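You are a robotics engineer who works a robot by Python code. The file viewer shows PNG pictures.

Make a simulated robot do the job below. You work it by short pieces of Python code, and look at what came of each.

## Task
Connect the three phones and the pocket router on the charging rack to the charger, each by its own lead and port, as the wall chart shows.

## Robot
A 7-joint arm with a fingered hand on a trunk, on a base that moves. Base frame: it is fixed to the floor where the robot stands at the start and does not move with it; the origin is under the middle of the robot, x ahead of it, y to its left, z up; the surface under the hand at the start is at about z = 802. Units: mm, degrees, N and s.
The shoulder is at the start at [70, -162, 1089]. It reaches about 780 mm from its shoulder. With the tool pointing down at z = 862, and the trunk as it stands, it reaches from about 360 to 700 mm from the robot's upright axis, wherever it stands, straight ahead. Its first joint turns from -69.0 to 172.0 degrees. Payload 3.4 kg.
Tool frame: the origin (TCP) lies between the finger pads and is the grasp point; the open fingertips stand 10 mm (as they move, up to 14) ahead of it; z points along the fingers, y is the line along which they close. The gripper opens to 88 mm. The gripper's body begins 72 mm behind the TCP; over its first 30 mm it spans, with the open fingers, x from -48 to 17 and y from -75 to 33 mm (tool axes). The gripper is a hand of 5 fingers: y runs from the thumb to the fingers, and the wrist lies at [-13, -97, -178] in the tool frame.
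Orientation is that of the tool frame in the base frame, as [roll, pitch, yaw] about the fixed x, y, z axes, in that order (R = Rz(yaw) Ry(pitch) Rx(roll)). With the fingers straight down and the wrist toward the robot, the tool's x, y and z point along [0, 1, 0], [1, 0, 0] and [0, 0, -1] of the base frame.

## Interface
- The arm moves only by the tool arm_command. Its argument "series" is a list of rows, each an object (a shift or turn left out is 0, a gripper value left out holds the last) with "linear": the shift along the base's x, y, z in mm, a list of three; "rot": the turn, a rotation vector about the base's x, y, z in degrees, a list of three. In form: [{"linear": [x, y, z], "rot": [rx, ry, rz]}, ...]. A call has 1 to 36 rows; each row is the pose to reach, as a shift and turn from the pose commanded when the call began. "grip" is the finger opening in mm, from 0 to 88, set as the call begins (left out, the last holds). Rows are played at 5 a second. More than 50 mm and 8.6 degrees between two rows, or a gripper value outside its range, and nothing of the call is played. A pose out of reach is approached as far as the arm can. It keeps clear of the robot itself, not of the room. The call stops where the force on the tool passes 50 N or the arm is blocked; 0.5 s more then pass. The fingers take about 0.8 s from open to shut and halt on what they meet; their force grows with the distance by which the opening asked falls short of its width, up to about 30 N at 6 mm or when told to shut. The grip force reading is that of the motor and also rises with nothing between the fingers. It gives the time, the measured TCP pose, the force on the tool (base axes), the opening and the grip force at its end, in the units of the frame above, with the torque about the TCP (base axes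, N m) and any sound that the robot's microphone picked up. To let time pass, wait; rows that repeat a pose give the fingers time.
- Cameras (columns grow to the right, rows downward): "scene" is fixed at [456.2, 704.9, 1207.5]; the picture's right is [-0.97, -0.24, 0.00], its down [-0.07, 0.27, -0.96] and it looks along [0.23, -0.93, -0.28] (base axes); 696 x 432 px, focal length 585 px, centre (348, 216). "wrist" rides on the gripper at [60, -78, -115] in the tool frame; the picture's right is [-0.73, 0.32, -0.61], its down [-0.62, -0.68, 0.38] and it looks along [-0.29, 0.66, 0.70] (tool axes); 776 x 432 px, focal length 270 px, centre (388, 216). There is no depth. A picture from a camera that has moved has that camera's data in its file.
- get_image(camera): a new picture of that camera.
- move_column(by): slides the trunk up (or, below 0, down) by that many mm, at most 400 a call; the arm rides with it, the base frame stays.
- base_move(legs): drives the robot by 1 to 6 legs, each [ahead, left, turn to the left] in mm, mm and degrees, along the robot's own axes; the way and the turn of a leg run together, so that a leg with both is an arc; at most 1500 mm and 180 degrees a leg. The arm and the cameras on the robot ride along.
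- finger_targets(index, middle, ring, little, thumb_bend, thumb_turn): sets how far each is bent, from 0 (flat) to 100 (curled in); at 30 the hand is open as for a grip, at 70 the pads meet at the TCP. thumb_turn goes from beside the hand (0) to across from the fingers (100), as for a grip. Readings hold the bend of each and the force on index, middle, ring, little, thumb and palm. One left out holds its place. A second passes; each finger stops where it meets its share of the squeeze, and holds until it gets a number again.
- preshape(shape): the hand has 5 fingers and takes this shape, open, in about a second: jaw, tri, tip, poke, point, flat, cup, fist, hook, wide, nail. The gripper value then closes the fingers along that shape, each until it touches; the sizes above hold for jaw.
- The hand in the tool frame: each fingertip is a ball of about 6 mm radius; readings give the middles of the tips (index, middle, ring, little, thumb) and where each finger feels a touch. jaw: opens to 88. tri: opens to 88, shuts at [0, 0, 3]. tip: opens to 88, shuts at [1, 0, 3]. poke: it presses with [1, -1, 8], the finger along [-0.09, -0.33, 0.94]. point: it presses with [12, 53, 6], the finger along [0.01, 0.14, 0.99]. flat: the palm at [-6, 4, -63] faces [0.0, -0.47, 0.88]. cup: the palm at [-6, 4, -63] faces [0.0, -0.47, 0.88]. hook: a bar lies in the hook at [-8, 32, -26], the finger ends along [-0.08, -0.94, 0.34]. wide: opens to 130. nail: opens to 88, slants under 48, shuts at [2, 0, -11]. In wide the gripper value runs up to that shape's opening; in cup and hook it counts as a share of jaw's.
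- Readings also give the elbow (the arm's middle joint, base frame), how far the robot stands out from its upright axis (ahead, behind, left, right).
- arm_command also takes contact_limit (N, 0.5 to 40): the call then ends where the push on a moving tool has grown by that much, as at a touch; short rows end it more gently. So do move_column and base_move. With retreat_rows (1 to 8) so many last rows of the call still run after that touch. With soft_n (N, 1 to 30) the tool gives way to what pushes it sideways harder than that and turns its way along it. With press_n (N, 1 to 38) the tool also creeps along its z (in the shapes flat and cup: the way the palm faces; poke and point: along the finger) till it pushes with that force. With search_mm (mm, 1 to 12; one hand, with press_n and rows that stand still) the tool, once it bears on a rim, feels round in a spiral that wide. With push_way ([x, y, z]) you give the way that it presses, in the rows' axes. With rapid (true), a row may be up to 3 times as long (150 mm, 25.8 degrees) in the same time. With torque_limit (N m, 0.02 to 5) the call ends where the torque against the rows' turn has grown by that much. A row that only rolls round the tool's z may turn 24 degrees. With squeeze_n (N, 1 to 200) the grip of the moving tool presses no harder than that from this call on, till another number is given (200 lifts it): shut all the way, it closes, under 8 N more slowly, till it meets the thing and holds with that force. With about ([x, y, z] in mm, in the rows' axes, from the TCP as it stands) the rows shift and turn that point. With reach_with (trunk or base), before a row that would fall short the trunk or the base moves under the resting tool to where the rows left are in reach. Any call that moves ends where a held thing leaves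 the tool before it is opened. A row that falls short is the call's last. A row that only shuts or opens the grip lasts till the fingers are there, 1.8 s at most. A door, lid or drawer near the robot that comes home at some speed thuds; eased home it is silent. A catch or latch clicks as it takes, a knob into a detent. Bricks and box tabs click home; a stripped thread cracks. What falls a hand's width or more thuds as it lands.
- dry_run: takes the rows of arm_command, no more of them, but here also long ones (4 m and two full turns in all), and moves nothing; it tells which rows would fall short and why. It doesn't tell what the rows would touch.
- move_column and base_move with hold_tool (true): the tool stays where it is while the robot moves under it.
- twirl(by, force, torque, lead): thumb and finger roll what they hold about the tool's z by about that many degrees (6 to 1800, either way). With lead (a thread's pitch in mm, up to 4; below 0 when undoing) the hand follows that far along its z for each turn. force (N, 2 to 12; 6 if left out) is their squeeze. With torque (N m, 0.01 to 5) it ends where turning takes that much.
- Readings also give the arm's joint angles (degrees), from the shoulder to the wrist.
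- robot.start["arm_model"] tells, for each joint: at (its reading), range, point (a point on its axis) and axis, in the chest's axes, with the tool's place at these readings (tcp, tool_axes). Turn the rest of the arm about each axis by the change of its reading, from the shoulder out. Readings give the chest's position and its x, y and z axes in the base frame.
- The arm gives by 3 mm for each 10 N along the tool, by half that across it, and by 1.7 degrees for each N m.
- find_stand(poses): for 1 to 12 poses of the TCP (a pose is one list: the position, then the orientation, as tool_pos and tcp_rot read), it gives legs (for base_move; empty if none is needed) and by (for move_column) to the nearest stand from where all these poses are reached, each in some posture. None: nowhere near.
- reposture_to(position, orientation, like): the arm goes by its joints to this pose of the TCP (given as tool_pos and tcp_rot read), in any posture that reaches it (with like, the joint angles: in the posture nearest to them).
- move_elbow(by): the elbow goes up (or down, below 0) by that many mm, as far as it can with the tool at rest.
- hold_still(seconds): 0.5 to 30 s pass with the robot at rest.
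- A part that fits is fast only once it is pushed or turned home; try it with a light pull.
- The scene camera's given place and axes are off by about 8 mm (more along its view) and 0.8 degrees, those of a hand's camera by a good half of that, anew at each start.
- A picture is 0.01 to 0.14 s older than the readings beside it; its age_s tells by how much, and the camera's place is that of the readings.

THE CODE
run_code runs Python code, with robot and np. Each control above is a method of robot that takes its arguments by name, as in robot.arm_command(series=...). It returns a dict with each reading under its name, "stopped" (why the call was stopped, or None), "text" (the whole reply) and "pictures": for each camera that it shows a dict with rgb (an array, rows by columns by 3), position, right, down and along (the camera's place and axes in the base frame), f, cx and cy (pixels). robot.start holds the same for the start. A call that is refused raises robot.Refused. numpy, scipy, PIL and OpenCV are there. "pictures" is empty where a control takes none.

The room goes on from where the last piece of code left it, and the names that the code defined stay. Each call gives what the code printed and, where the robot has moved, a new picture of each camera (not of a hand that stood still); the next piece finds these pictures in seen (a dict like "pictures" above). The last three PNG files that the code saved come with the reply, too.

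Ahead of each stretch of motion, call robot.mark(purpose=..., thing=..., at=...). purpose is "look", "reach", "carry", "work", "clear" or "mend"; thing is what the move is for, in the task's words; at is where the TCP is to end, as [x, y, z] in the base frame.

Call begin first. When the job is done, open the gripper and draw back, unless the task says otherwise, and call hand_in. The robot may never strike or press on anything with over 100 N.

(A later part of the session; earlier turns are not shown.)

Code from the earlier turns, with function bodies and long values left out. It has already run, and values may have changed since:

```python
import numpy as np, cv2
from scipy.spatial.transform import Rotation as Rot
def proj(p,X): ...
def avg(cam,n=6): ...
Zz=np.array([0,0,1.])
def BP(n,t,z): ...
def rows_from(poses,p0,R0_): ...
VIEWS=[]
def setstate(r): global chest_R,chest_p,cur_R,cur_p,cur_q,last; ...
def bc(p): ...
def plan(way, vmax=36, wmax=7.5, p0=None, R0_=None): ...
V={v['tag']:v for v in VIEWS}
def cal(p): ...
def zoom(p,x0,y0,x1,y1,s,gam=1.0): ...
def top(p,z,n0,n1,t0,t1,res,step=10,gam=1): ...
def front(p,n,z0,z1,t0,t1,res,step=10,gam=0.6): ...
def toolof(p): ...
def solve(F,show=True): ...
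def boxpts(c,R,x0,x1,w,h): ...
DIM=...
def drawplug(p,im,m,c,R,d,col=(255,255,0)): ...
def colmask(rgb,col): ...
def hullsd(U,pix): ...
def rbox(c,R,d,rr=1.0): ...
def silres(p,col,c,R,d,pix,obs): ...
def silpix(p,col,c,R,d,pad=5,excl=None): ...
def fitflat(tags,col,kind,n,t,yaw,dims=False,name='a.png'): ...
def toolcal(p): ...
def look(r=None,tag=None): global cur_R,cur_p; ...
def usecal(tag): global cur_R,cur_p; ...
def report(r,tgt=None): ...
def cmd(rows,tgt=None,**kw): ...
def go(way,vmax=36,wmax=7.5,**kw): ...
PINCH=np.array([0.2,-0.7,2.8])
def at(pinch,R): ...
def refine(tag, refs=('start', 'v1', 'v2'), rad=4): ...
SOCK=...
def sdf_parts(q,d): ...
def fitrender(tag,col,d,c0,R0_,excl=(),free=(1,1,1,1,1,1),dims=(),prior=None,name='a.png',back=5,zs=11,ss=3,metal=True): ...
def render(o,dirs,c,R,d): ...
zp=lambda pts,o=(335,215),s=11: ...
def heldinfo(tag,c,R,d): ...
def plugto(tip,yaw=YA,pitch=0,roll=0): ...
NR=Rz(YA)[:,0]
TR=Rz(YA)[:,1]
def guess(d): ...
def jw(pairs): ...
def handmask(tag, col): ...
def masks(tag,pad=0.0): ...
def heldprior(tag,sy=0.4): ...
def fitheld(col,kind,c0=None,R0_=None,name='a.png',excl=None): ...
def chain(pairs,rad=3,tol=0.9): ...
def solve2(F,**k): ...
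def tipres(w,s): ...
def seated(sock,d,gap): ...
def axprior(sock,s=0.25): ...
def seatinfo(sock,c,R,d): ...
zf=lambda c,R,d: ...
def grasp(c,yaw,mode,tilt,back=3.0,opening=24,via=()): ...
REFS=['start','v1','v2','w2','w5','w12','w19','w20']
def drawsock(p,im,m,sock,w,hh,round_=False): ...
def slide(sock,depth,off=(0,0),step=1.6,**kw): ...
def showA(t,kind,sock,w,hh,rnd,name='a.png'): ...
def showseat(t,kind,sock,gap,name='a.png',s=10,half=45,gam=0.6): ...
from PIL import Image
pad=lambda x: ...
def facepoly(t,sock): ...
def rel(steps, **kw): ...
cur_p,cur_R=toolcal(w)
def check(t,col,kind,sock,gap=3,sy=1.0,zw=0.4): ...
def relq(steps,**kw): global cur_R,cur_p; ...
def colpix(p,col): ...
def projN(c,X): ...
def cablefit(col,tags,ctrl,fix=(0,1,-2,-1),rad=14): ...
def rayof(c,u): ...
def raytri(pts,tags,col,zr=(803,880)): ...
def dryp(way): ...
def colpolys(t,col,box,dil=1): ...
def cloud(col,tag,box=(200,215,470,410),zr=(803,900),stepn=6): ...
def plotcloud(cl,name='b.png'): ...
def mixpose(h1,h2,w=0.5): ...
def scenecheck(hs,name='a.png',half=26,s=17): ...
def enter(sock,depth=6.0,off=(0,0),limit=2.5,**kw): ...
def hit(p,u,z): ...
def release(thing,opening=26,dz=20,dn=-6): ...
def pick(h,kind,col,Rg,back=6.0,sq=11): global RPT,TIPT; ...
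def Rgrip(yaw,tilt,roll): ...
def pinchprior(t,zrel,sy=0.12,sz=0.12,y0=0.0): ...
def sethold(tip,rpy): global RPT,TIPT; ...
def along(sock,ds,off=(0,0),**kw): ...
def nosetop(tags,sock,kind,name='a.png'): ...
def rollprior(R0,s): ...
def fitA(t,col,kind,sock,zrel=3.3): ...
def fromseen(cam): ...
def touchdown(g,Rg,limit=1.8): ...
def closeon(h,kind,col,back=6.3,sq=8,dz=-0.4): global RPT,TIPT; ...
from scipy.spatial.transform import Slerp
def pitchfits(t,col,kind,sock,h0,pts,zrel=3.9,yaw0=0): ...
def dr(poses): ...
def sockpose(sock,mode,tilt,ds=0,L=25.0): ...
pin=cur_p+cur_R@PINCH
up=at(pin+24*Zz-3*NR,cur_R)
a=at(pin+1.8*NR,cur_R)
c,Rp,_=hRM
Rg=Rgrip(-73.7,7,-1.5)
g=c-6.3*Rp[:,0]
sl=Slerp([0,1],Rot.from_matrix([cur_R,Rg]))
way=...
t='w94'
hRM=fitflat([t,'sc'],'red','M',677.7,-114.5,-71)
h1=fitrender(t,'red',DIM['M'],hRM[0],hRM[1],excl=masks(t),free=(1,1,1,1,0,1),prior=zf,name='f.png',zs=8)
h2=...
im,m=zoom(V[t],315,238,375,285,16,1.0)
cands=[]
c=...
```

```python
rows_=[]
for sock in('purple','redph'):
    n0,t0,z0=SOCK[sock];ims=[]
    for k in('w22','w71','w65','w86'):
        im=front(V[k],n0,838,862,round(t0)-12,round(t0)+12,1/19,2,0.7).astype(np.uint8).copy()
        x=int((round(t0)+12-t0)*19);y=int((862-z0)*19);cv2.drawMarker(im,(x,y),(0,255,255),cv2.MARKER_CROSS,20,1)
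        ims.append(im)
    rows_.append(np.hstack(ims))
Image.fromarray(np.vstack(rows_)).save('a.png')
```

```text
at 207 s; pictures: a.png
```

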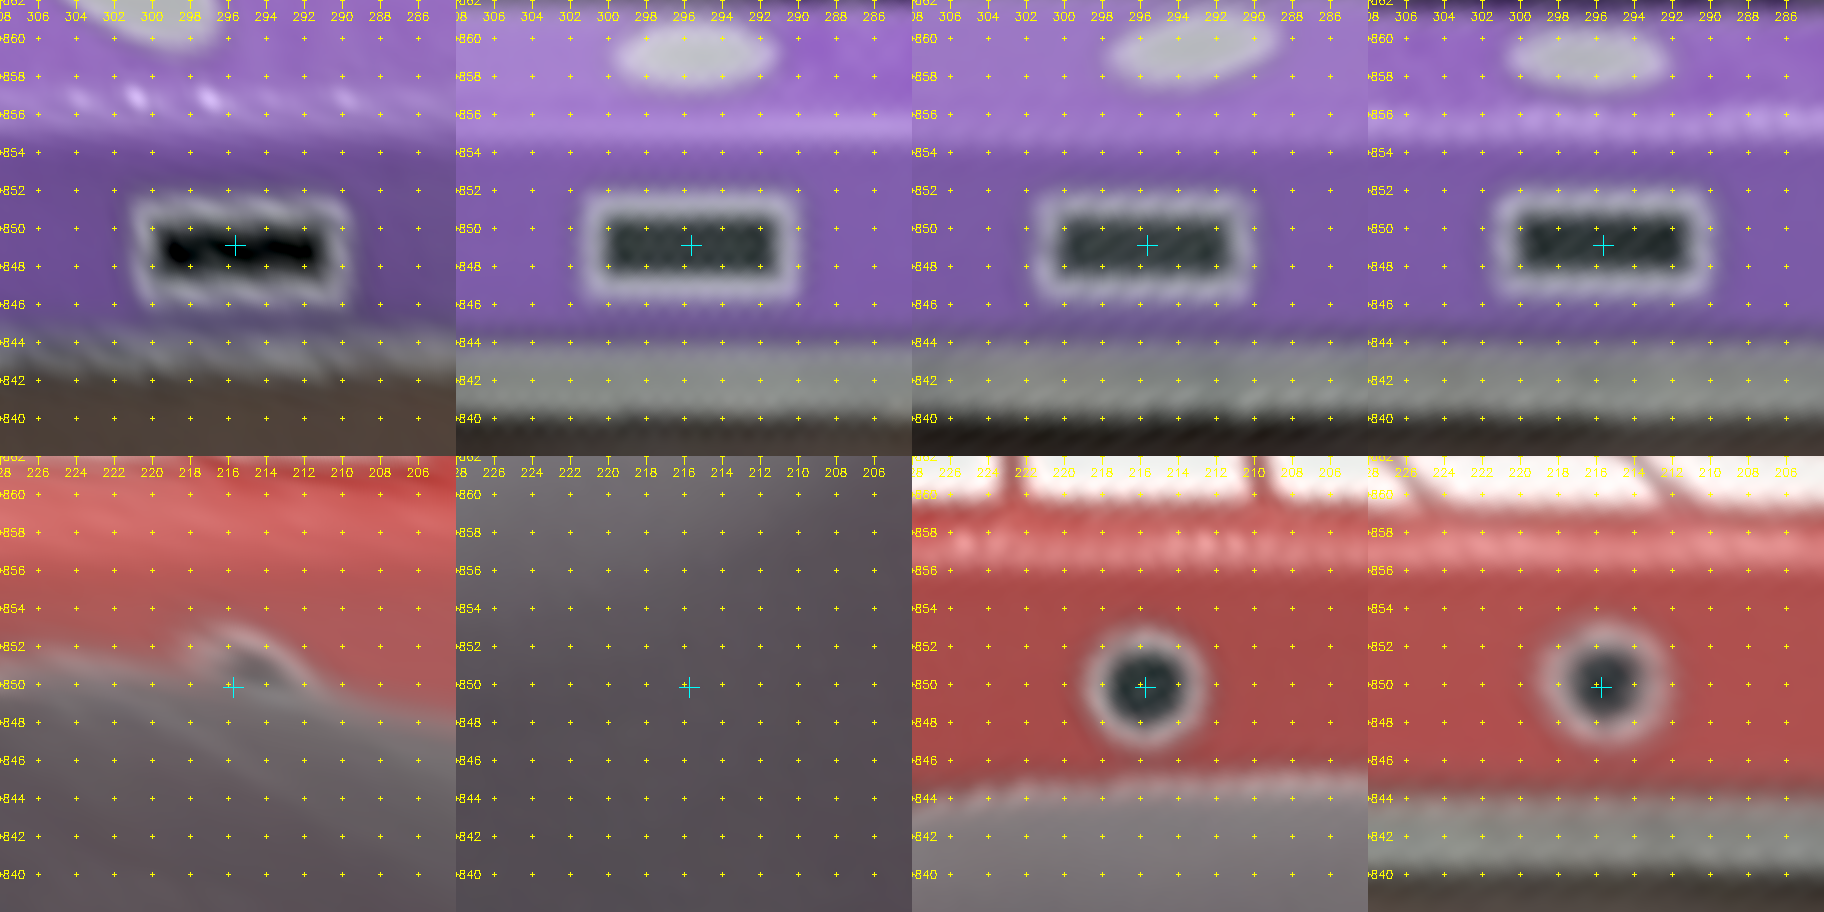

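```python
t='w94';usecal(t)
hRC=fitrender(t,'red',DIM['C'],hRM[0],hRM[1],excl=masks(t),free=(1,1,1,0,0,1),prior=zf,name='f.png',zs=8);yw=Rot.from_matrix(hRC[1]).as_euler('xyz',degrees=True)[2];print(bc(hRC[0]),yw)
c,Rp,_=hRC
Rg=Rgrip(yw,7,-1.5);g=c-6.3*Rp[:,0];g[2]=810.5
r=go([at(g+4*Zz,Rg)],vmax=10)
t=touchdown(g,Rg)
hRC2=fitrender(t,'red',DIM['C'],hRC[0],hRC[1],excl=masks(t),free=(1,1,1,0,0,1),prior=zf,name='b.png',zs=8);print(bc(hRC2[0]),Rot.from_matrix(hRC2[1]).as_euler('xyz',degrees=True));heldinfo(t,*hRC2)
```

```text
w94 fit [-0.04  0.35  0.18 -1.59] sd [0.02 0.06 0.08 0.2 ] cost 1435 1305
[ 677.97 -114.31  806.71] -72.67351785494618
w95 err [ 0.4 -0.6 -0.3] [ 0.2 -0.3 -0.2] bench [ 673.9 -109.7  816.9] F [ 0.  -0.1 -0.6] T [ 0.01 -0.02  0.02] w 26.3 ff 0.1 [0.0, 0.0, 0.1, 0.0, 0.1, 0.1] stop None t 208.4 q [ 23  27 113  48 -76 -67 109]
    fingertips: [[-0.4, 17.5, 3.1], [-7.2, -3.9, -40.1], [-21.6, -6.3, -47.4], [-29.9, -6.9, -52.1], [0.3, -19.1, 2.0]]
    joints allow a turn about the tool's z of: [20.0, -140.0]
w95 171 specks [1.02 0.1  0.49] [0.03 0.07 0.08]
pinch [ 675.61 -109.77  814.79] [ 674.35 -109.15  810.5 ]
w96 err [-1.3 -1.4  0.6] [-0.2  0.1 -0.2] bench [ 672.2 -110.5  812.3] F [ 0.1 -0.4  0.4] T [ 0.    0.   -0.01] w 26.8 ff 0.1 [0.0, 0.0, 0.0, 0.0, 0.1, 0.1] stop stopped in row 4: the force on the tool changed by as much as was asked; the commanded pose now lies on the row's line, as far along as the tool got t 209.9 q [ 22  27 113  46 -77 -67 111]
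    fingertips: [[-0.4, 17.5, 3.1], [-7.2, -3.9, -40.1], [-21.6, -6.3, -47.4], [-29.9, -6.9, -52.1], [0.3, -19.1, 2.0]]
    joints allow a turn about the tool's z of: [20.0, -140.0]
    stopped in row 4: the force on the tool changed by as much as was asked; the commanded pose now lies on the row's line, as far along as the tool got
w96 173 specks [1.2  0.93 1.09] [-0.05  0.05  0.09]
pinch [ 674.17 -109.9   810.73] [ 674.35 -109.15  810.5 ]
w96 fit [ 0.07 -0.08 -0.07  0.59] sd [0.03 0.06 0.07 0.15] cost 2122 1650
[ 677.95 -114.41  806.65] [  0.     0.   -72.09]
finger balls in plug axes [ -6.7 -18.6   4.3] [-5.6 18.   4.3]
roll,pitch(+nose down),yaw vs rack [  0.    0.  -54.1] tip [ 688.7 -129.4  806.6]
at 210 s; pictures: scene, wrist, f.png, b.png
```

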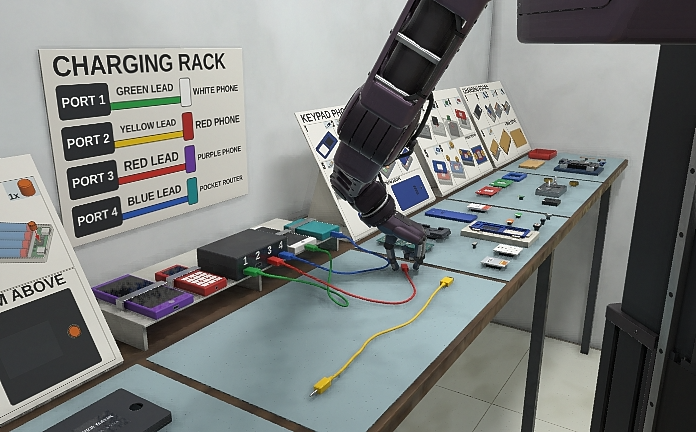

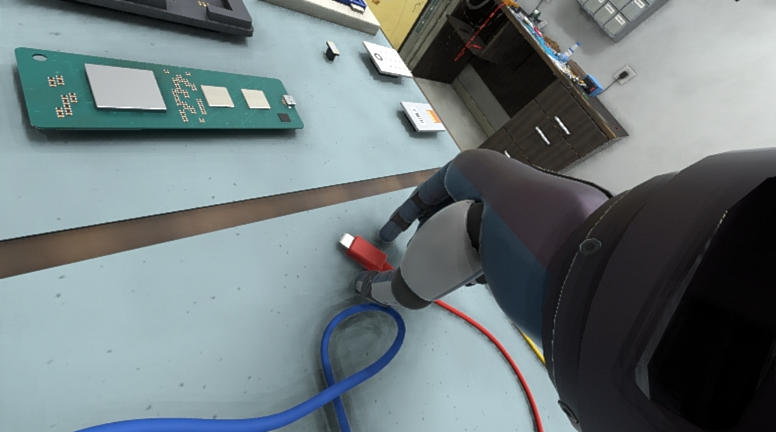

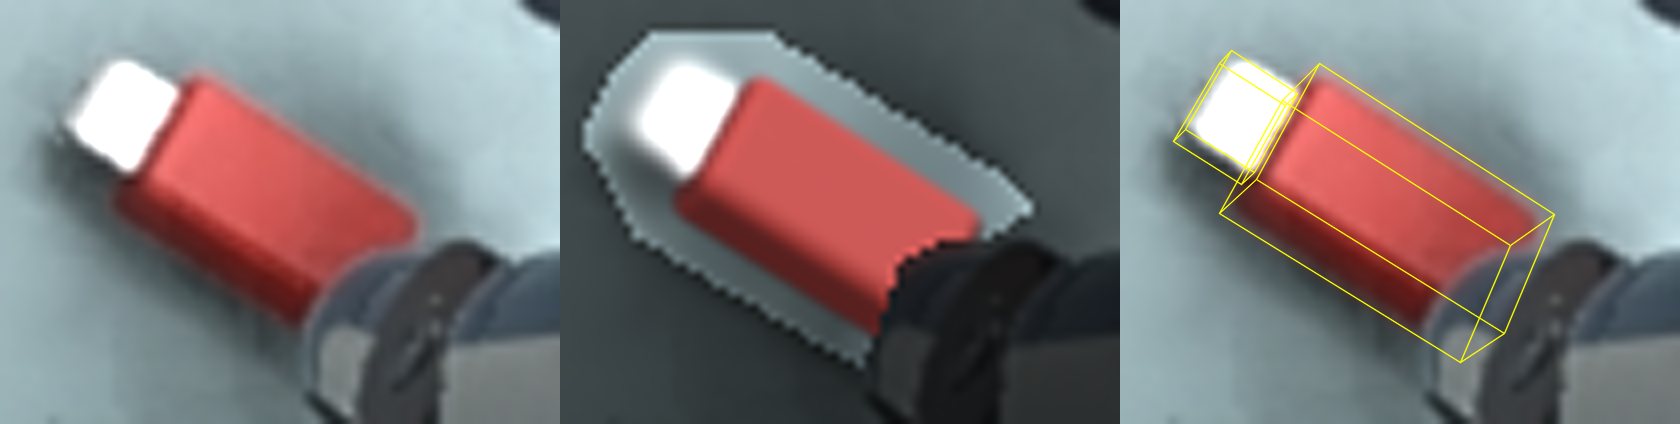

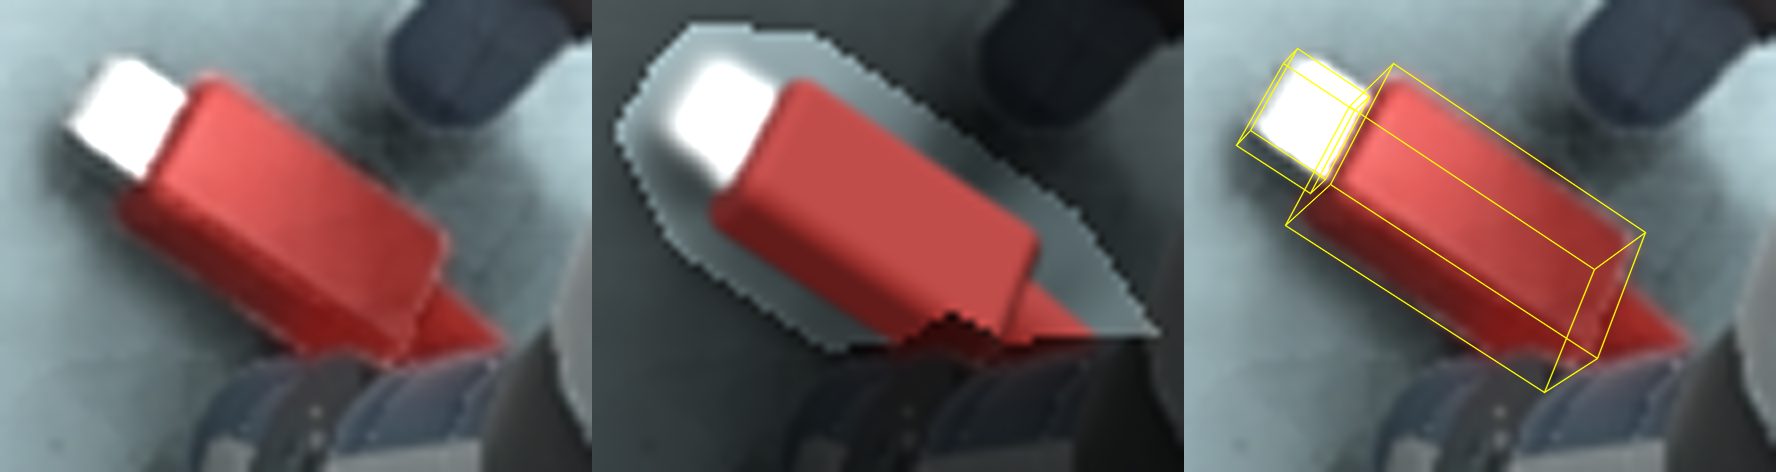

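```python
hRC3=closeon(hRC2,'C','red',dz=-0.6)
```

```text
w97 bench [ 672.8 -108.5  812.3] F [-0.  -0.2  1.7] T [-0.   -0.05 -0.02] w 7.6 ff 7.8 [7.4, 0.0, 0.0, 0.0, 9.3, 0.1] stop None t 211.9 q [ 22  27 113  46 -77 -67 111]
    fingertips: [[0.5, 9.9, 2.6], [-6.9, -2.6, -45.6], [-20.6, -6.0, -50.4], [-30.2, -6.6, -56.0], [0.0, -9.7, 3.1]]
    touch: [[-0.6, 6.3, 2.8], -, -, -, [-1.2, -7.6, 3.2]]
    joints allow a turn about the tool's z of: [20.0, -140.0]
w97 170 specks [ 0.13 -0.04  1.07] [-0.1  -0.04  0.07]
pinch [ 673.87 -108.9   810.56]
w97 fit [ 0.09 -0.81  0.02  2.21  0.54] sd [0.02 0.07 0.06 0.61 0.27] cost 1799 1205
[ 677.34 -114.95  806.66]
finger balls in plug axes [-6.9 -9.6  4.8] [-6.9  9.9  2.9]
roll,pitch(+nose down),yaw vs rack [  2.2  -0.  -53.5] tip [ 688.2 -129.8  806.7]
at 212 s; pictures: scene, wrist, f.png
```

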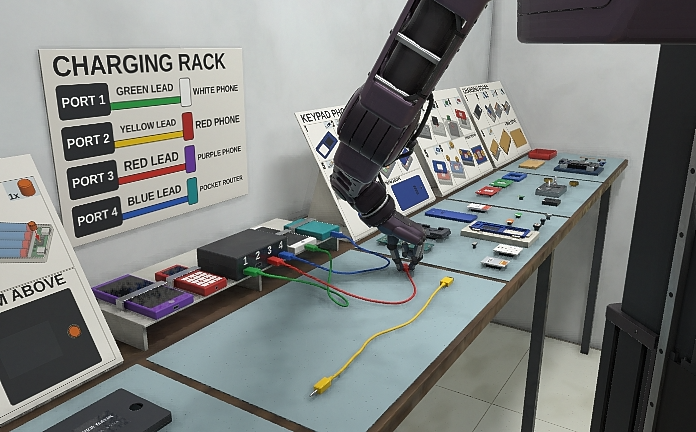

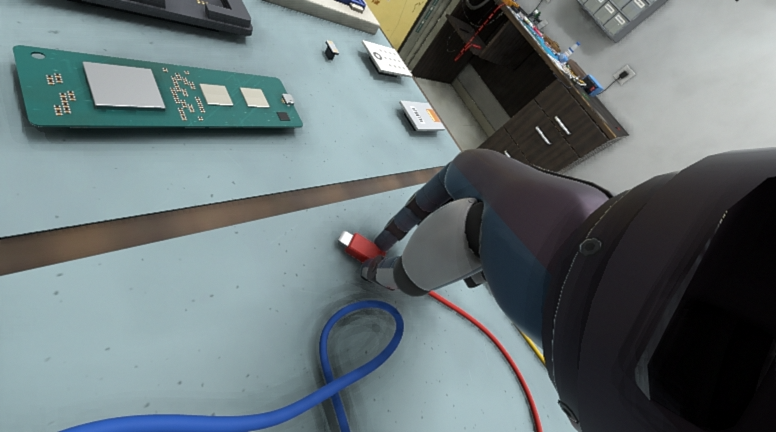

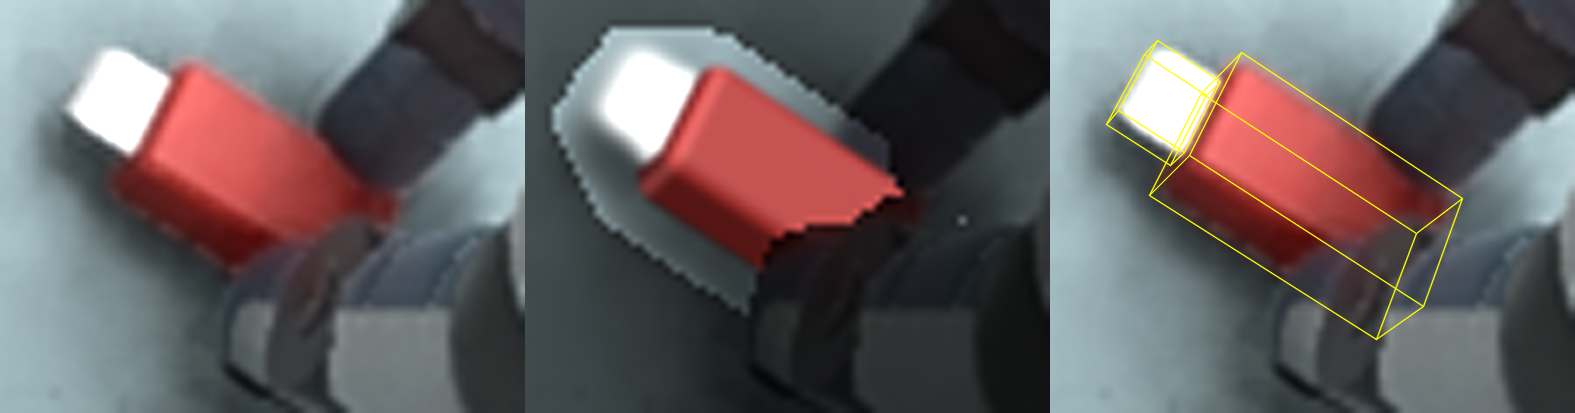

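```python
usecal('w97')
c,Rp,dC=hRC3
e=Rot.from_matrix(Rp).as_euler('xyz',degrees=True)
Rp2=Rot.from_euler('xyz',[e[0]*0.4,0,e[2]],degrees=True).as_matrix()
TIPT,RPT=heldinfo('w97',c,Rp2,dC)
s=BP(*SOCK['purple'])
pe,Re=plugto(s-5.5*NR)
sl=Slerp([0,1],Rot.from_matrix([cur_R,Re]))
pin=cur_p+cur_R@PINCH
way=[at(pin+22*Zz,cur_R),at(BP(680,-75,878),sl(0.2).as_matrix()),at(BP(725,60,912),sl(0.7).as_matrix()),at(BP(755,200,898),sl(0.97).as_matrix()),at(BP(775,284,868),Re),plugto(s-16*NR+2.5*Zz),plugto(s-5.5*NR)]
rows=plan(way,vmax=26,wmax=6)
print(len(rows))
r=robot.dry_run(series=rows);print(r['text'][:300])
for rw in rows:
    R=Rot.from_rotvec(np.radians(rw['rot'])).as_matrix()@cur_R;p=cur_p+rw['linear'];print(bc(p+R@PINCH).round(),bc(p+R@TIPT).round())
if r['text'].startswith('every row'):
    robot.mark(purpose='carry',thing='red lead, small plug to the purple phone',at=[float(x) for x in pe])
    r=cmd(rows,way[-1])
    t=VIEWS[-1]['tag'];refine(t,tuple(REFS));usecal(t)
    print('tip',bc(cur_p+cur_R@TIPT))
    hh=fitA(t,'red','C','purple',zrel=3.85)
    showA(t,'C','purple',9,3.2,False)
```

```text
finger balls in plug axes [-6.9 -9.7  4.6] [-6.9  9.8  3.1]
roll,pitch(+nose down),yaw vs rack [  0.9   0.  -53.5] tip [ 688.2 -129.8  806.7]
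21
every row is in reach
fingertips at the last pose, as now bent (base frame): [[850.0, 26.0, 852.0], [842.0, 45.0, 899.0], [830.0, 52.0, 902.0], [820.0, 57.0, 906.0], [855.0, 45.0, 851.0]]
[ 674. -109.  821.] [ 688. -130.  817.]
[ 674. -106.  844.] [ 689. -127.  840.]
[677. -92. 865.] [ 693. -111.  861.]
[681. -72. 880.] [699. -89. 876.]
[688. -49. 890.] [707. -65. 886.]
[696. -26. 898.] [717. -40. 894.]
[704.  -2. 905.] [727. -14. 901.]
[713.  22. 909.] [736.  11. 905.]
[721.  46. 912.] [745.  38. 908.]
[728.  71. 912.] [752.  64. 908.]
[734.  96. 911.] [758.  90. 907.]
[739. 121. 909.] [764. 117. 905.]
[744. 147. 906.] [769. 143. 902.]
[749. 172. 902.] [774. 169. 899.]
[754. 197. 899.] [780. 195. 895.]
[759. 222. 893.] [784. 220. 890.]
[762. 246. 886.] [787. 245. 882.]
[767. 270. 877.] [792. 269. 873.]
[779. 288. 864.] [804. 287. 860.]
[795. 297. 855.] [820. 296. 851.]
[802. 297. 853.] [828. 296. 849.]
w98 err [-2.2 -0.4 -0.1] [-0.   0.1  0.3] bench [799.4 295.6 855.6] F [ 0.4 -0.5  0.2] T [-0.01 -0.01  0.01] w 6.6 ff 8.0 [7.5, 0.0, 0.0, 0.1, 7.4, 0.0] stop None t 216.6 q [  66   -9  128   59 -147  -43  124]
    fingertips: [[0.5, 9.9, 2.6], [-6.8, -1.5, -49.9], [-20.9, -4.6, -54.9], [-30.4, -4.8, -58.8], [0.0, -9.7, 3.1]]
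    touch: [[-0.5, 7.5, 2.6], -, -, -, [-0.1, -5.7, 3.0]]
    joints allow a turn about the tool's z of: [70.0, -80.0]
w98 70 specks [ 0.91  0.49 -0.01] [ 0.04 -0.05  0.01]
tip [826.33 295.95 848.83]
w98 fit [-0.13 -0.72 -0.71  0.41  6.12 -4.29] sd [0.05 0.06 0.09 0.28 0.62 0.47] cost 990 1221
finger balls in plug axes [-6.6 -9.5  4.7] [-7.9 10.   3. ]
roll,pitch(+nose down),yaw vs rack [ 0.1  6.2 -4. ] tip [826.  293.9 846.2]
at 217 s; pictures: scene, wrist, f.png, a.png
```

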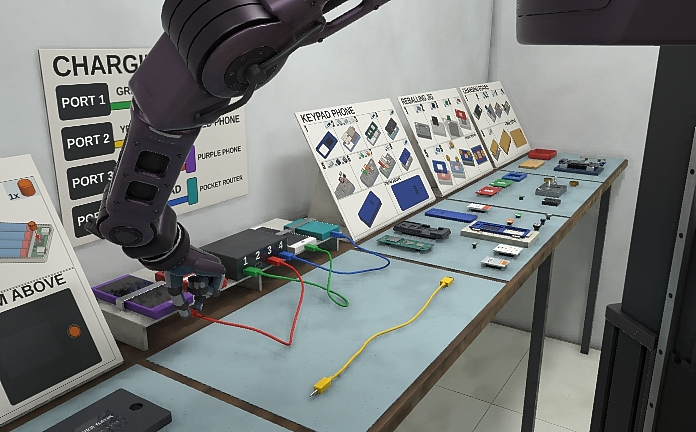

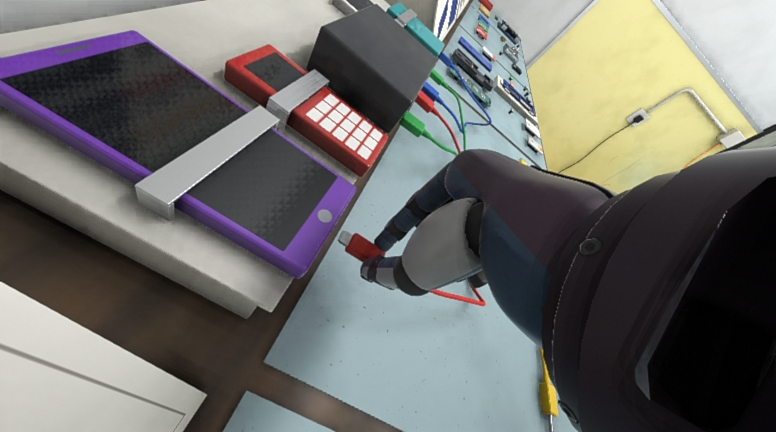

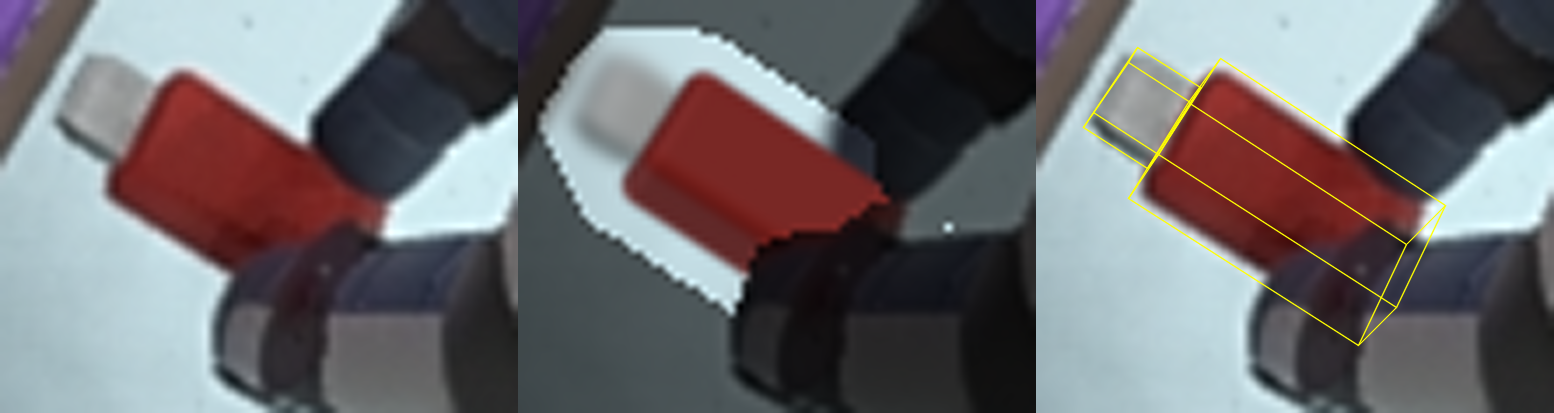

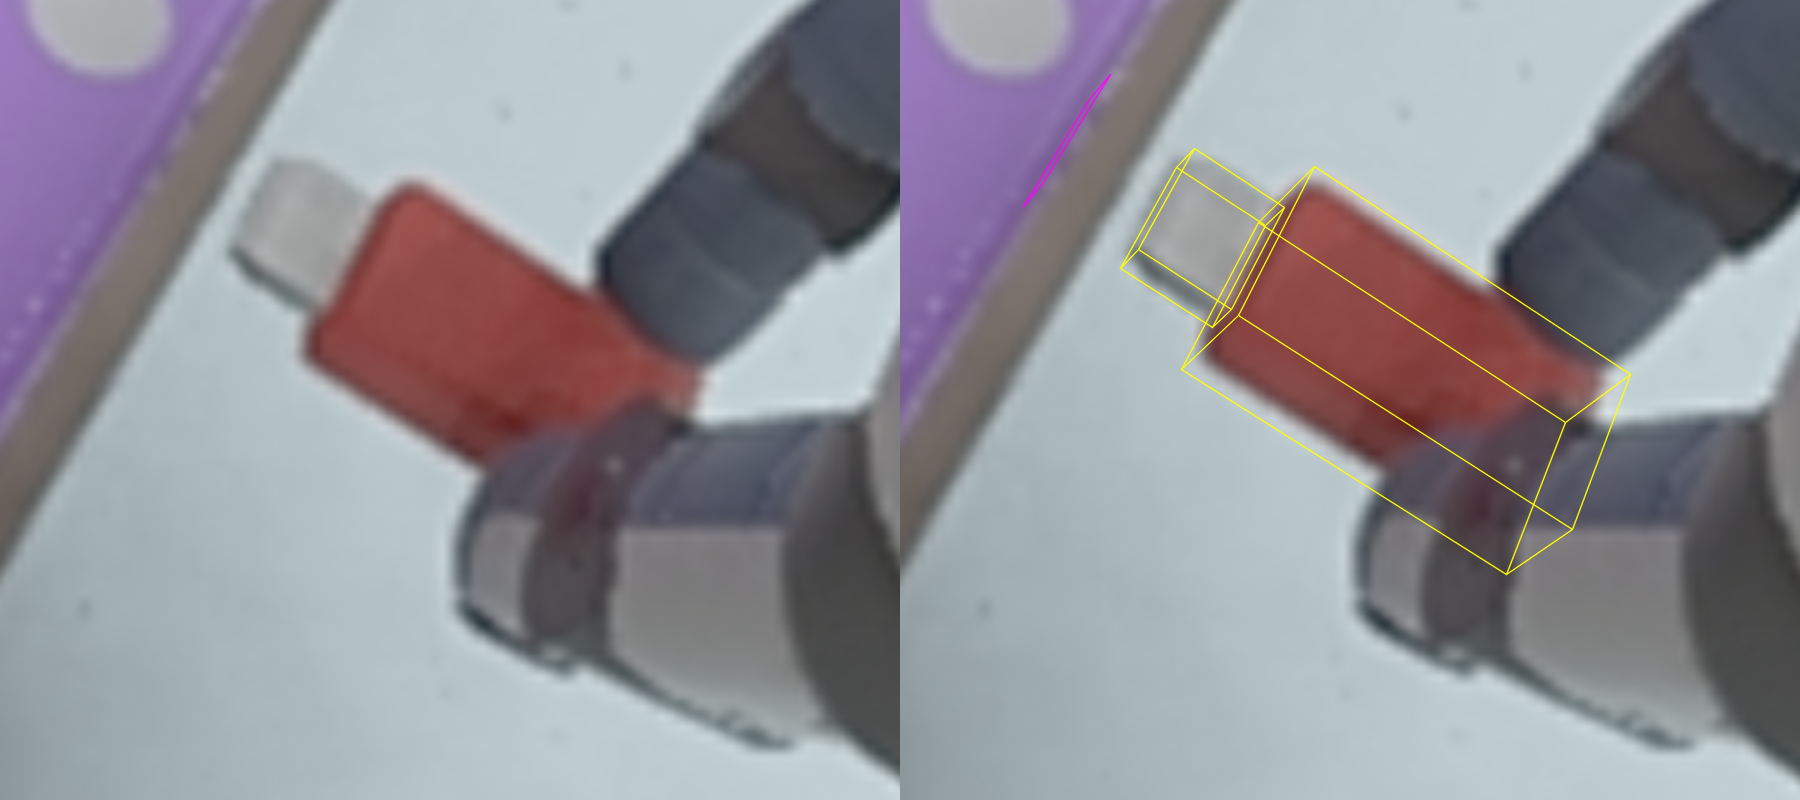

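```python
V['sc']=avg('scene',10);V['sc']['tag']='sc'
alts=pitchfits('w98','red','C','purple',hh,(4,0,-4),zrel=3.85)
scenecheck(alts)
im=top(V['w98'],850.4,800,850,270,320,1/14,5,0.7).astype(np.uint8).copy()
im2=top(V['w98'],856.0,800,850,270,320,1/14,5,0.7).astype(np.uint8).copy()
Image.fromarray(np.hstack([im,im2])).save('b.png')
```

```text
w98 fit [ 0.09  0.2   0.27  0.55 -0.01 -2.65] sd [0.03 0.05 0.07 0.28 0.05 0.21] cost 992 1211
finger balls in plug axes [-6.7 -9.5  4.7] [-7.6 10.   3. ]
roll,pitch(+nose down),yaw vs rack [ 0.4  4.  -2.7] tip [826.2 294.5 847.1]
purple gap 13.24 front [819.8 294.8 847.6] roll,pitch,yaw [ 0.4  4.  -2.7]
w98 fit [0.33 0.52 0.76 0.21 0.02 0.06] sd [0.03 0.05 0.06 0.28 0.05 0.2 ] cost 1013 1212
finger balls in plug axes [-7.  -9.6  4.6] [-7.1 10.   3. ]
roll,pitch(+nose down),yaw vs rack [0.2 0.  0.1] tip [826.5 295.7 848.9]
purple gap 12.98 front [820.  295.7 848.9] roll,pitch,yaw [0.2 0.  0.1]
w98 fit [0.68 0.82 1.12 0.5  0.03 2.22] sd [0.03 0.05 0.07 0.27 0.05 0.21] cost 1062 1204
finger balls in plug axes [-7.4 -9.6  4.7] [-6.8 10.   3.1]
roll,pitch(+nose down),yaw vs rack [ 0.3 -4.   2.2] tip [826.7 296.6 850.6]
purple gap 12.74 front [820.3 296.4 850.1] roll,pitch,yaw [ 0.3 -4.   2.2]
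at 217 s; pictures: a.png, b.png
```

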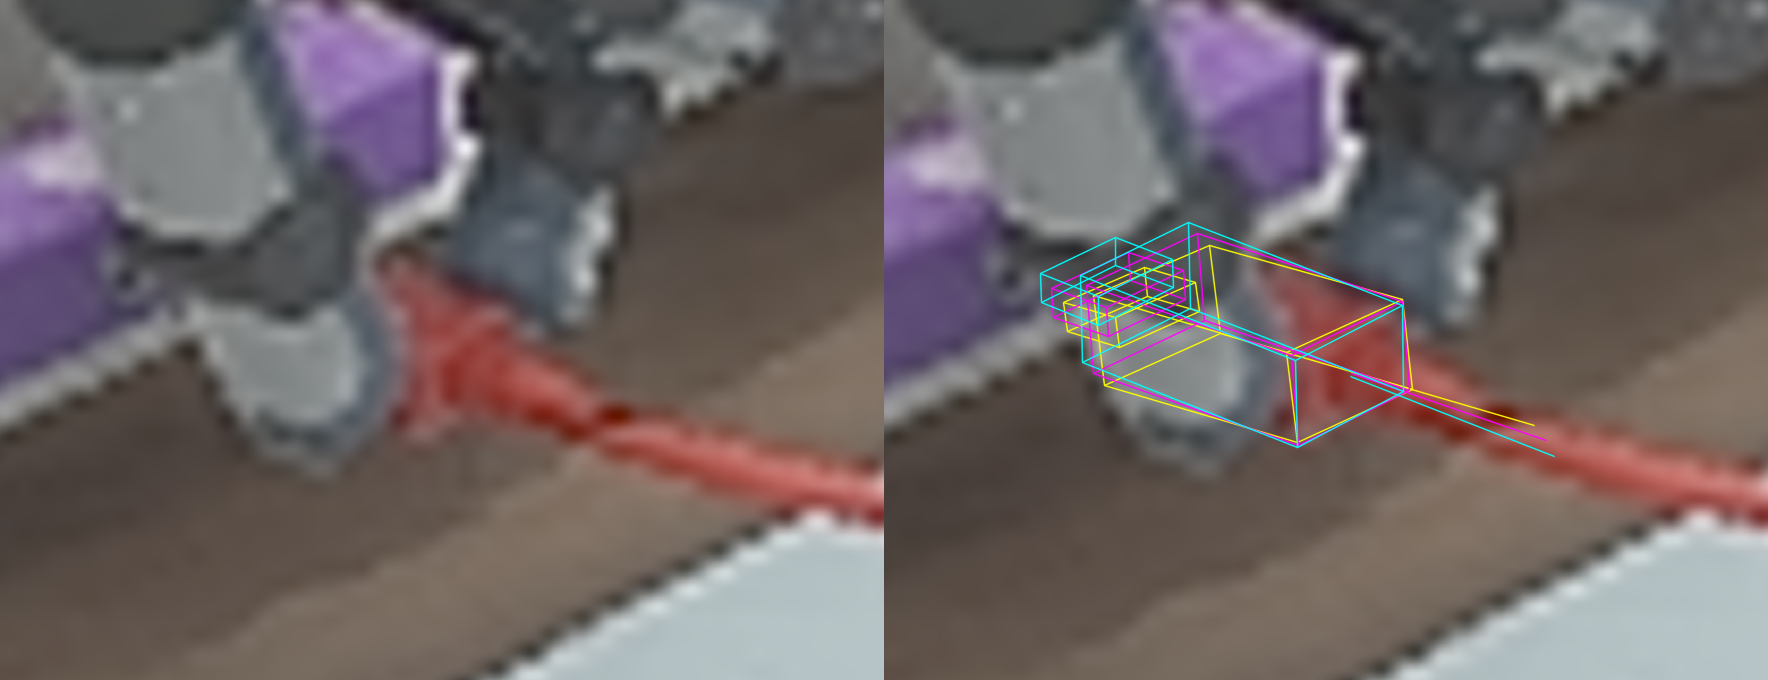

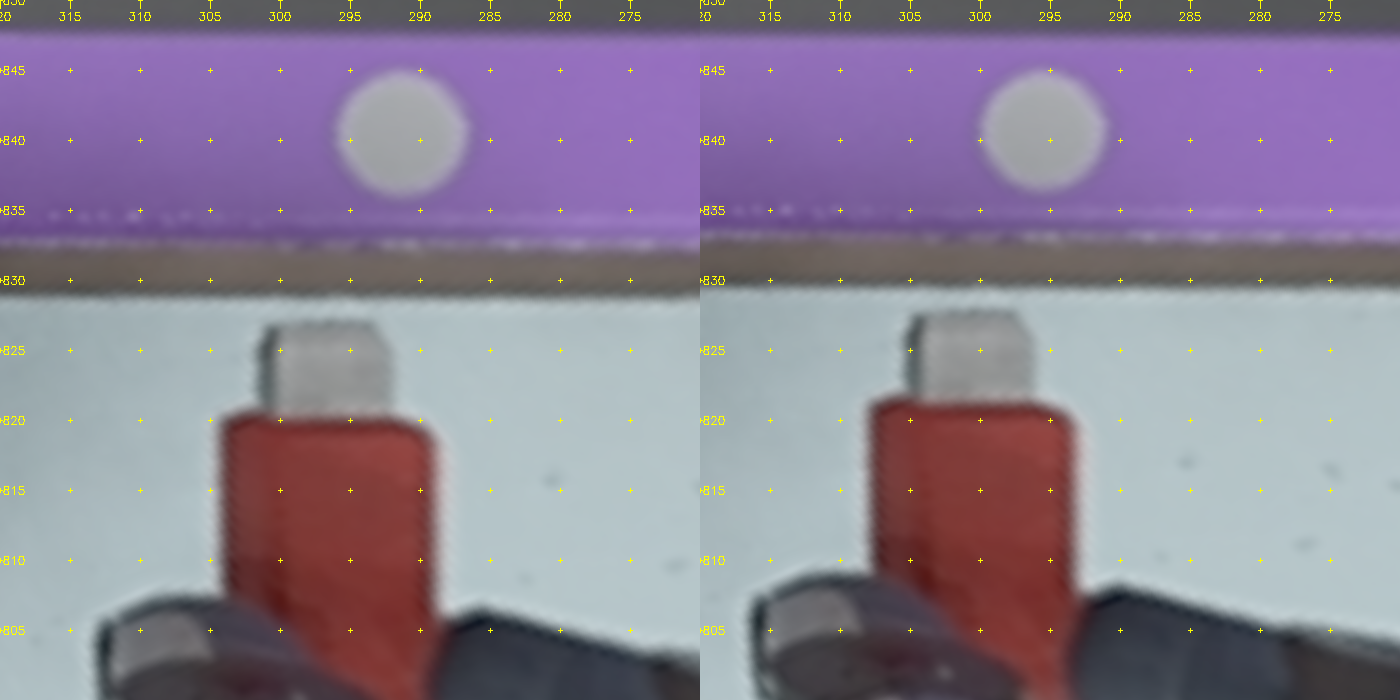

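```python
TIPT,RPT=heldinfo('w98',*mixpose(alts[1],alts[2],0.1))
robot.mark(purpose='work',thing='red lead, small plug into the purple phone',at=[float(x) for x in plugto(s+6.5*NR)[0]])
ds=[-4.5,-2.8,-1.4,-0.2,1.0,2.2,3.4,4.6]
t=along('purple',ds,off=(0.2,0.2),contact_limit=3.0)
alts=pitchfits(t,'red','C','purple',(*guess(DIM['C']),DIM['C']),(4,0,-4),zrel=3.85)
V['sc']=avg('scene',10);V['sc']['tag']='sc'
scenecheck(alts)
im=top(V[t],850.4,800,850,270,320,1/14,5,0.7).astype(np.uint8).copy()
Image.fromarray(im).save('b.png')
```

```text
finger balls in plug axes [-7.1 -9.6  4.6] [-7.1 10.   3.1]
roll,pitch(+nose down),yaw vs rack [ 0.2 -0.4  0.3] tip [826.5 295.8 849.1]
w99 err [-3.2  1.   0.2] [ 0.2 -0.1 -0.1] bench [808.3 297.4 856.1] F [-1.8  0.1 -0.1] T [ 0.02 -0.    0.02] w 6.5 ff 7.9 [7.4, 0.0, 0.0, 0.0, 7.1, 0.0] stop stopped in row 8: the force on the tool changed by as much as was asked; the commanded pose now lies on the row's line, as far along as the tool got t 218.8 q [  68   -5  136   56 -161  -43  131]
    fingertips: [[0.5, 9.9, 2.6], [-6.8, -1.5, -49.9], [-20.9, -4.6, -54.9], [-30.4, -4.8, -58.8], [0.0, -9.7, 3.1]]
    touch: [[0.3, 7.3, 2.6], -, -, -, [1.1, -6.6, 2.9]]
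    joints allow a turn about the tool's z of: [50.0, -80.0]
    stopped in row 8: the force on the tool changed by as much as was asked; the commanded pose now lies on the row's line, as far along as the tool got
w99 55 specks [-0.64 -0.5  -0.39] [-0.   -0.03  0.08]
tip (if held as before) [833.97 296.23 849.09] [833.0, 295.6, 849.1]
w99 fit [-0.66 -0.6  -0.44  0.62 -0.01 -4.32] sd [0.04 0.05 0.07 0.28 0.05 0.22] cost 678 1039
finger balls in plug axes [-6.  -9.4  4.6] [-7.4 10.1  2.9]
roll,pitch(+nose down),yaw vs rack [ 0.3  4.  -4.3] tip [833.2 294.3 847.4]
purple gap 6.29 front [826.7 294.8 847.9] roll,pitch,yaw [ 0.3  4.  -4.3]
w99 fit [-0.57 -0.31  0.06  0.25  0.01 -1.73] sd [0.03 0.05 0.07 0.28 0.05 0.22] cost 678 1030
finger balls in plug axes [-6.2 -9.4  4.6] [-6.9 10.1  3. ]
roll,pitch(+nose down),yaw vs rack [ 0.2  0.  -1.7] tip [833.4 295.4 849.1]
purple gap 6.11 front [826.9 295.6 849.1] roll,pitch,yaw [ 0.2  0.  -1.7]
w99 fit [-0.28 -0.04  0.4   0.34  0.02  0.31] sd [0.03 0.05 0.07 0.27 0.05 0.22] cost 721 1033
finger balls in plug axes [-6.5 -9.5  4.7] [-6.5 10.1  3.1]
roll,pitch(+nose down),yaw vs rack [ 0.3 -4.   0.3] tip [833.6 296.3 850.7]
purple gap 5.88 front [827.1 296.3 850.3] roll,pitch,yaw [ 0.3 -4.   0.3]
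at 219 s; pictures: scene, wrist, a.png, b.png
```

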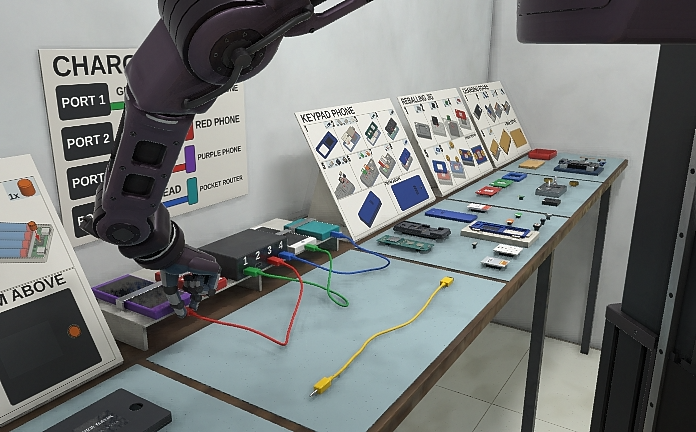

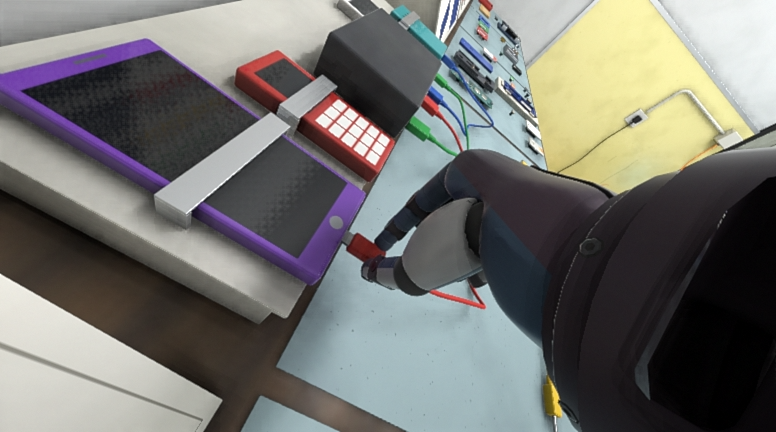

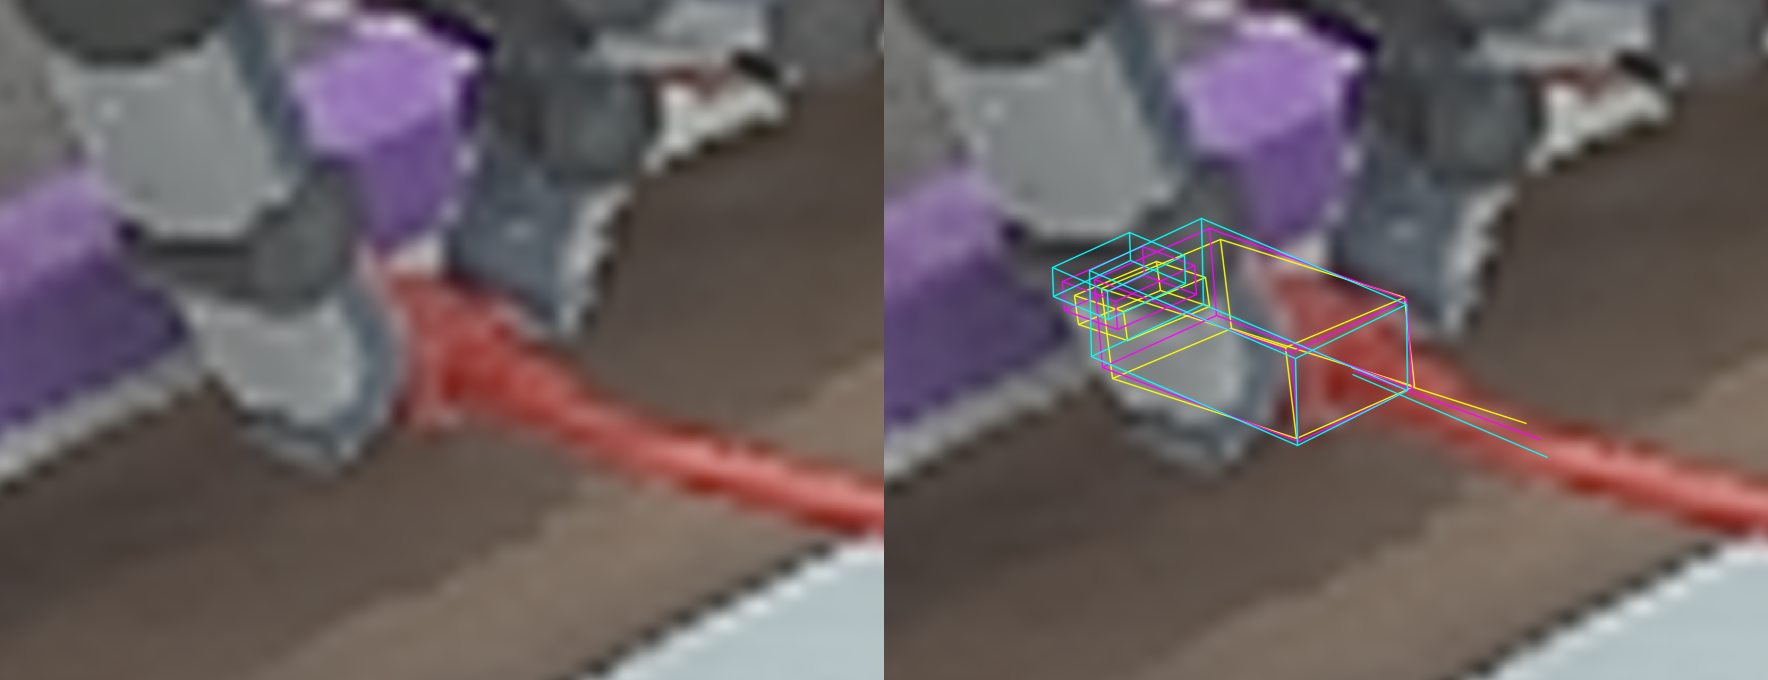

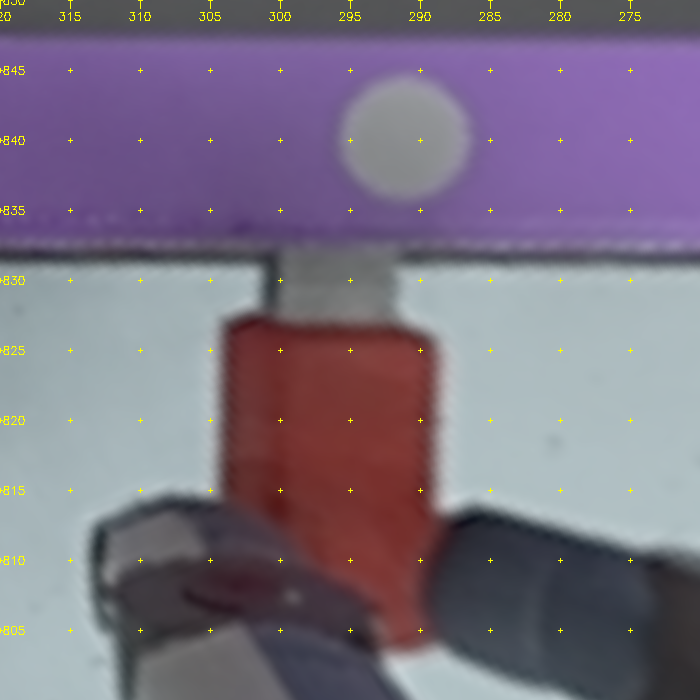

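```python
am=robot.start['arm_model']
print(type(am), list(am.keys()) if isinstance(am,dict) else len(am))
try:
    js=am['joints'] if isinstance(am,dict) else am
    print([j['range'] for j in js])
except Exception as e: print(am)
st=[(0,0.3,0),(0.6,0.5,-0.1)]+[(x,0.6+2.0*x/17,-0.1-2.6*x/17) for x in (2.5,5,7.5,10,12.5,15,17,22)]
rows=[{'linear':[float(x) for x in a*NR+b*TR+c*Zz]} for a,b,c in st]
print(robot.dry_run(series=rows)['text'][:500])
print(last['text'])
```

```text
<class 'dict'> ['at', 'range', 'point', 'axis', 'slides', 'tcp', 'tool_axes']
{'at': [122.85, 56.42, -96.87, 106.94, -95.28, 80.84, -128.95], 'range': [[-66.0, 170.0], [-23.0, 147.0], [-147.0, 147.0], [2.0, 144.0], [-164.0, 164.0], [-81.0, 81.0], [-172.0, 172.0]], 'point': [[69.3, -93.0, 0.2], [69.3, -159.6, 0.4], [112.4, -236.8, 28.3], [234.4, -401.1, 103.5], [302.8, -355.1, 135.1], [407.8, -218.7, 178.5], [440.9, -218.8, 134.6]], 'axis': [[0.0, -1.0, 0.0019], [0.543, -0.0016, -0.8397], [0.4644, -0.8326, 0.3019], [-0.4555, 0.0678, 0.8877], [0.5913, 0.7684, 0.2447], [-0.6208, 0.6274, -0.4702], [0.6024, -0.0022, -0.7982]], 'slides': [False, False, False, False, False, False, False], 'tcp': [504.8, -206.6, 0.8], 'tool_axes': [[0.0, 1.0, -0.0028], [1.0, 0.0, 0.0007], [0.0007, -0.0028, -1.0]]}
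every row is in reach
fingertips at the last pose, as now bent (base frame): [[879.0, 20.0, 849.0], [870.0, 38.0, 900.0], [857.0, 45.0, 903.0], [848.0, 50.0, 906.0], [885.0, 39.0, 848.0]]
time: 218.8
tool_pos: [859.1, 34.5, 854.7]
tcp_rot: [177.1, -6.9, -18.7]
ft_force: [-1.7, 0.7, -0.1]
torque: [0.02, -0.01, 0.02]
gripper_width: 6.5
finger_force: 7.9
shape: tip
bend: [65.0, 100.0, 100.0, 100.0, 67.0, 100.0]
finger forces: [7.4, 0.0, 0.0, 0.0, 7.1, 0.0]
fingertips: [[0.5, 9.9, 2.6], [-6.8, -1.5, -49.9], [-20.9, -4.6, -54.9], [-30.4, -4.8, -58.8], [0.0, -9.7, 3.1]]
touch: [[0.3, 7.3, 2.6], -, -, -, [1.1, -6.6, 2.9]]
joint angles: [68.3, -4.7, 136.2, 55.6, -160.8, -43.3, 131.0]
elbow: [702.6, 205.0, 1226.9]
joints allow a turn about the tool's z of: [50.0, -80.0]
trunk travel left (down, up): [-847.0, 93.0]
robot x, y, heading: [319.4, 188.9, 26.8]
stands out: [536.0, 261.0, 261.0, 405.0]
chest position: [321.5, 185.8, 1359.8]
chest axes: [[0.8935, 0.4491, -0.0007], [-0.4491, 0.8935, 0.0011], [0.0011, -0.0007, 1.0]]
stopped in row 8: the force on the tool changed by as much as was asked; the commanded pose now lies on the row's line, as far along as the tool got
at 219 s; pictures: scene, wrist
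```

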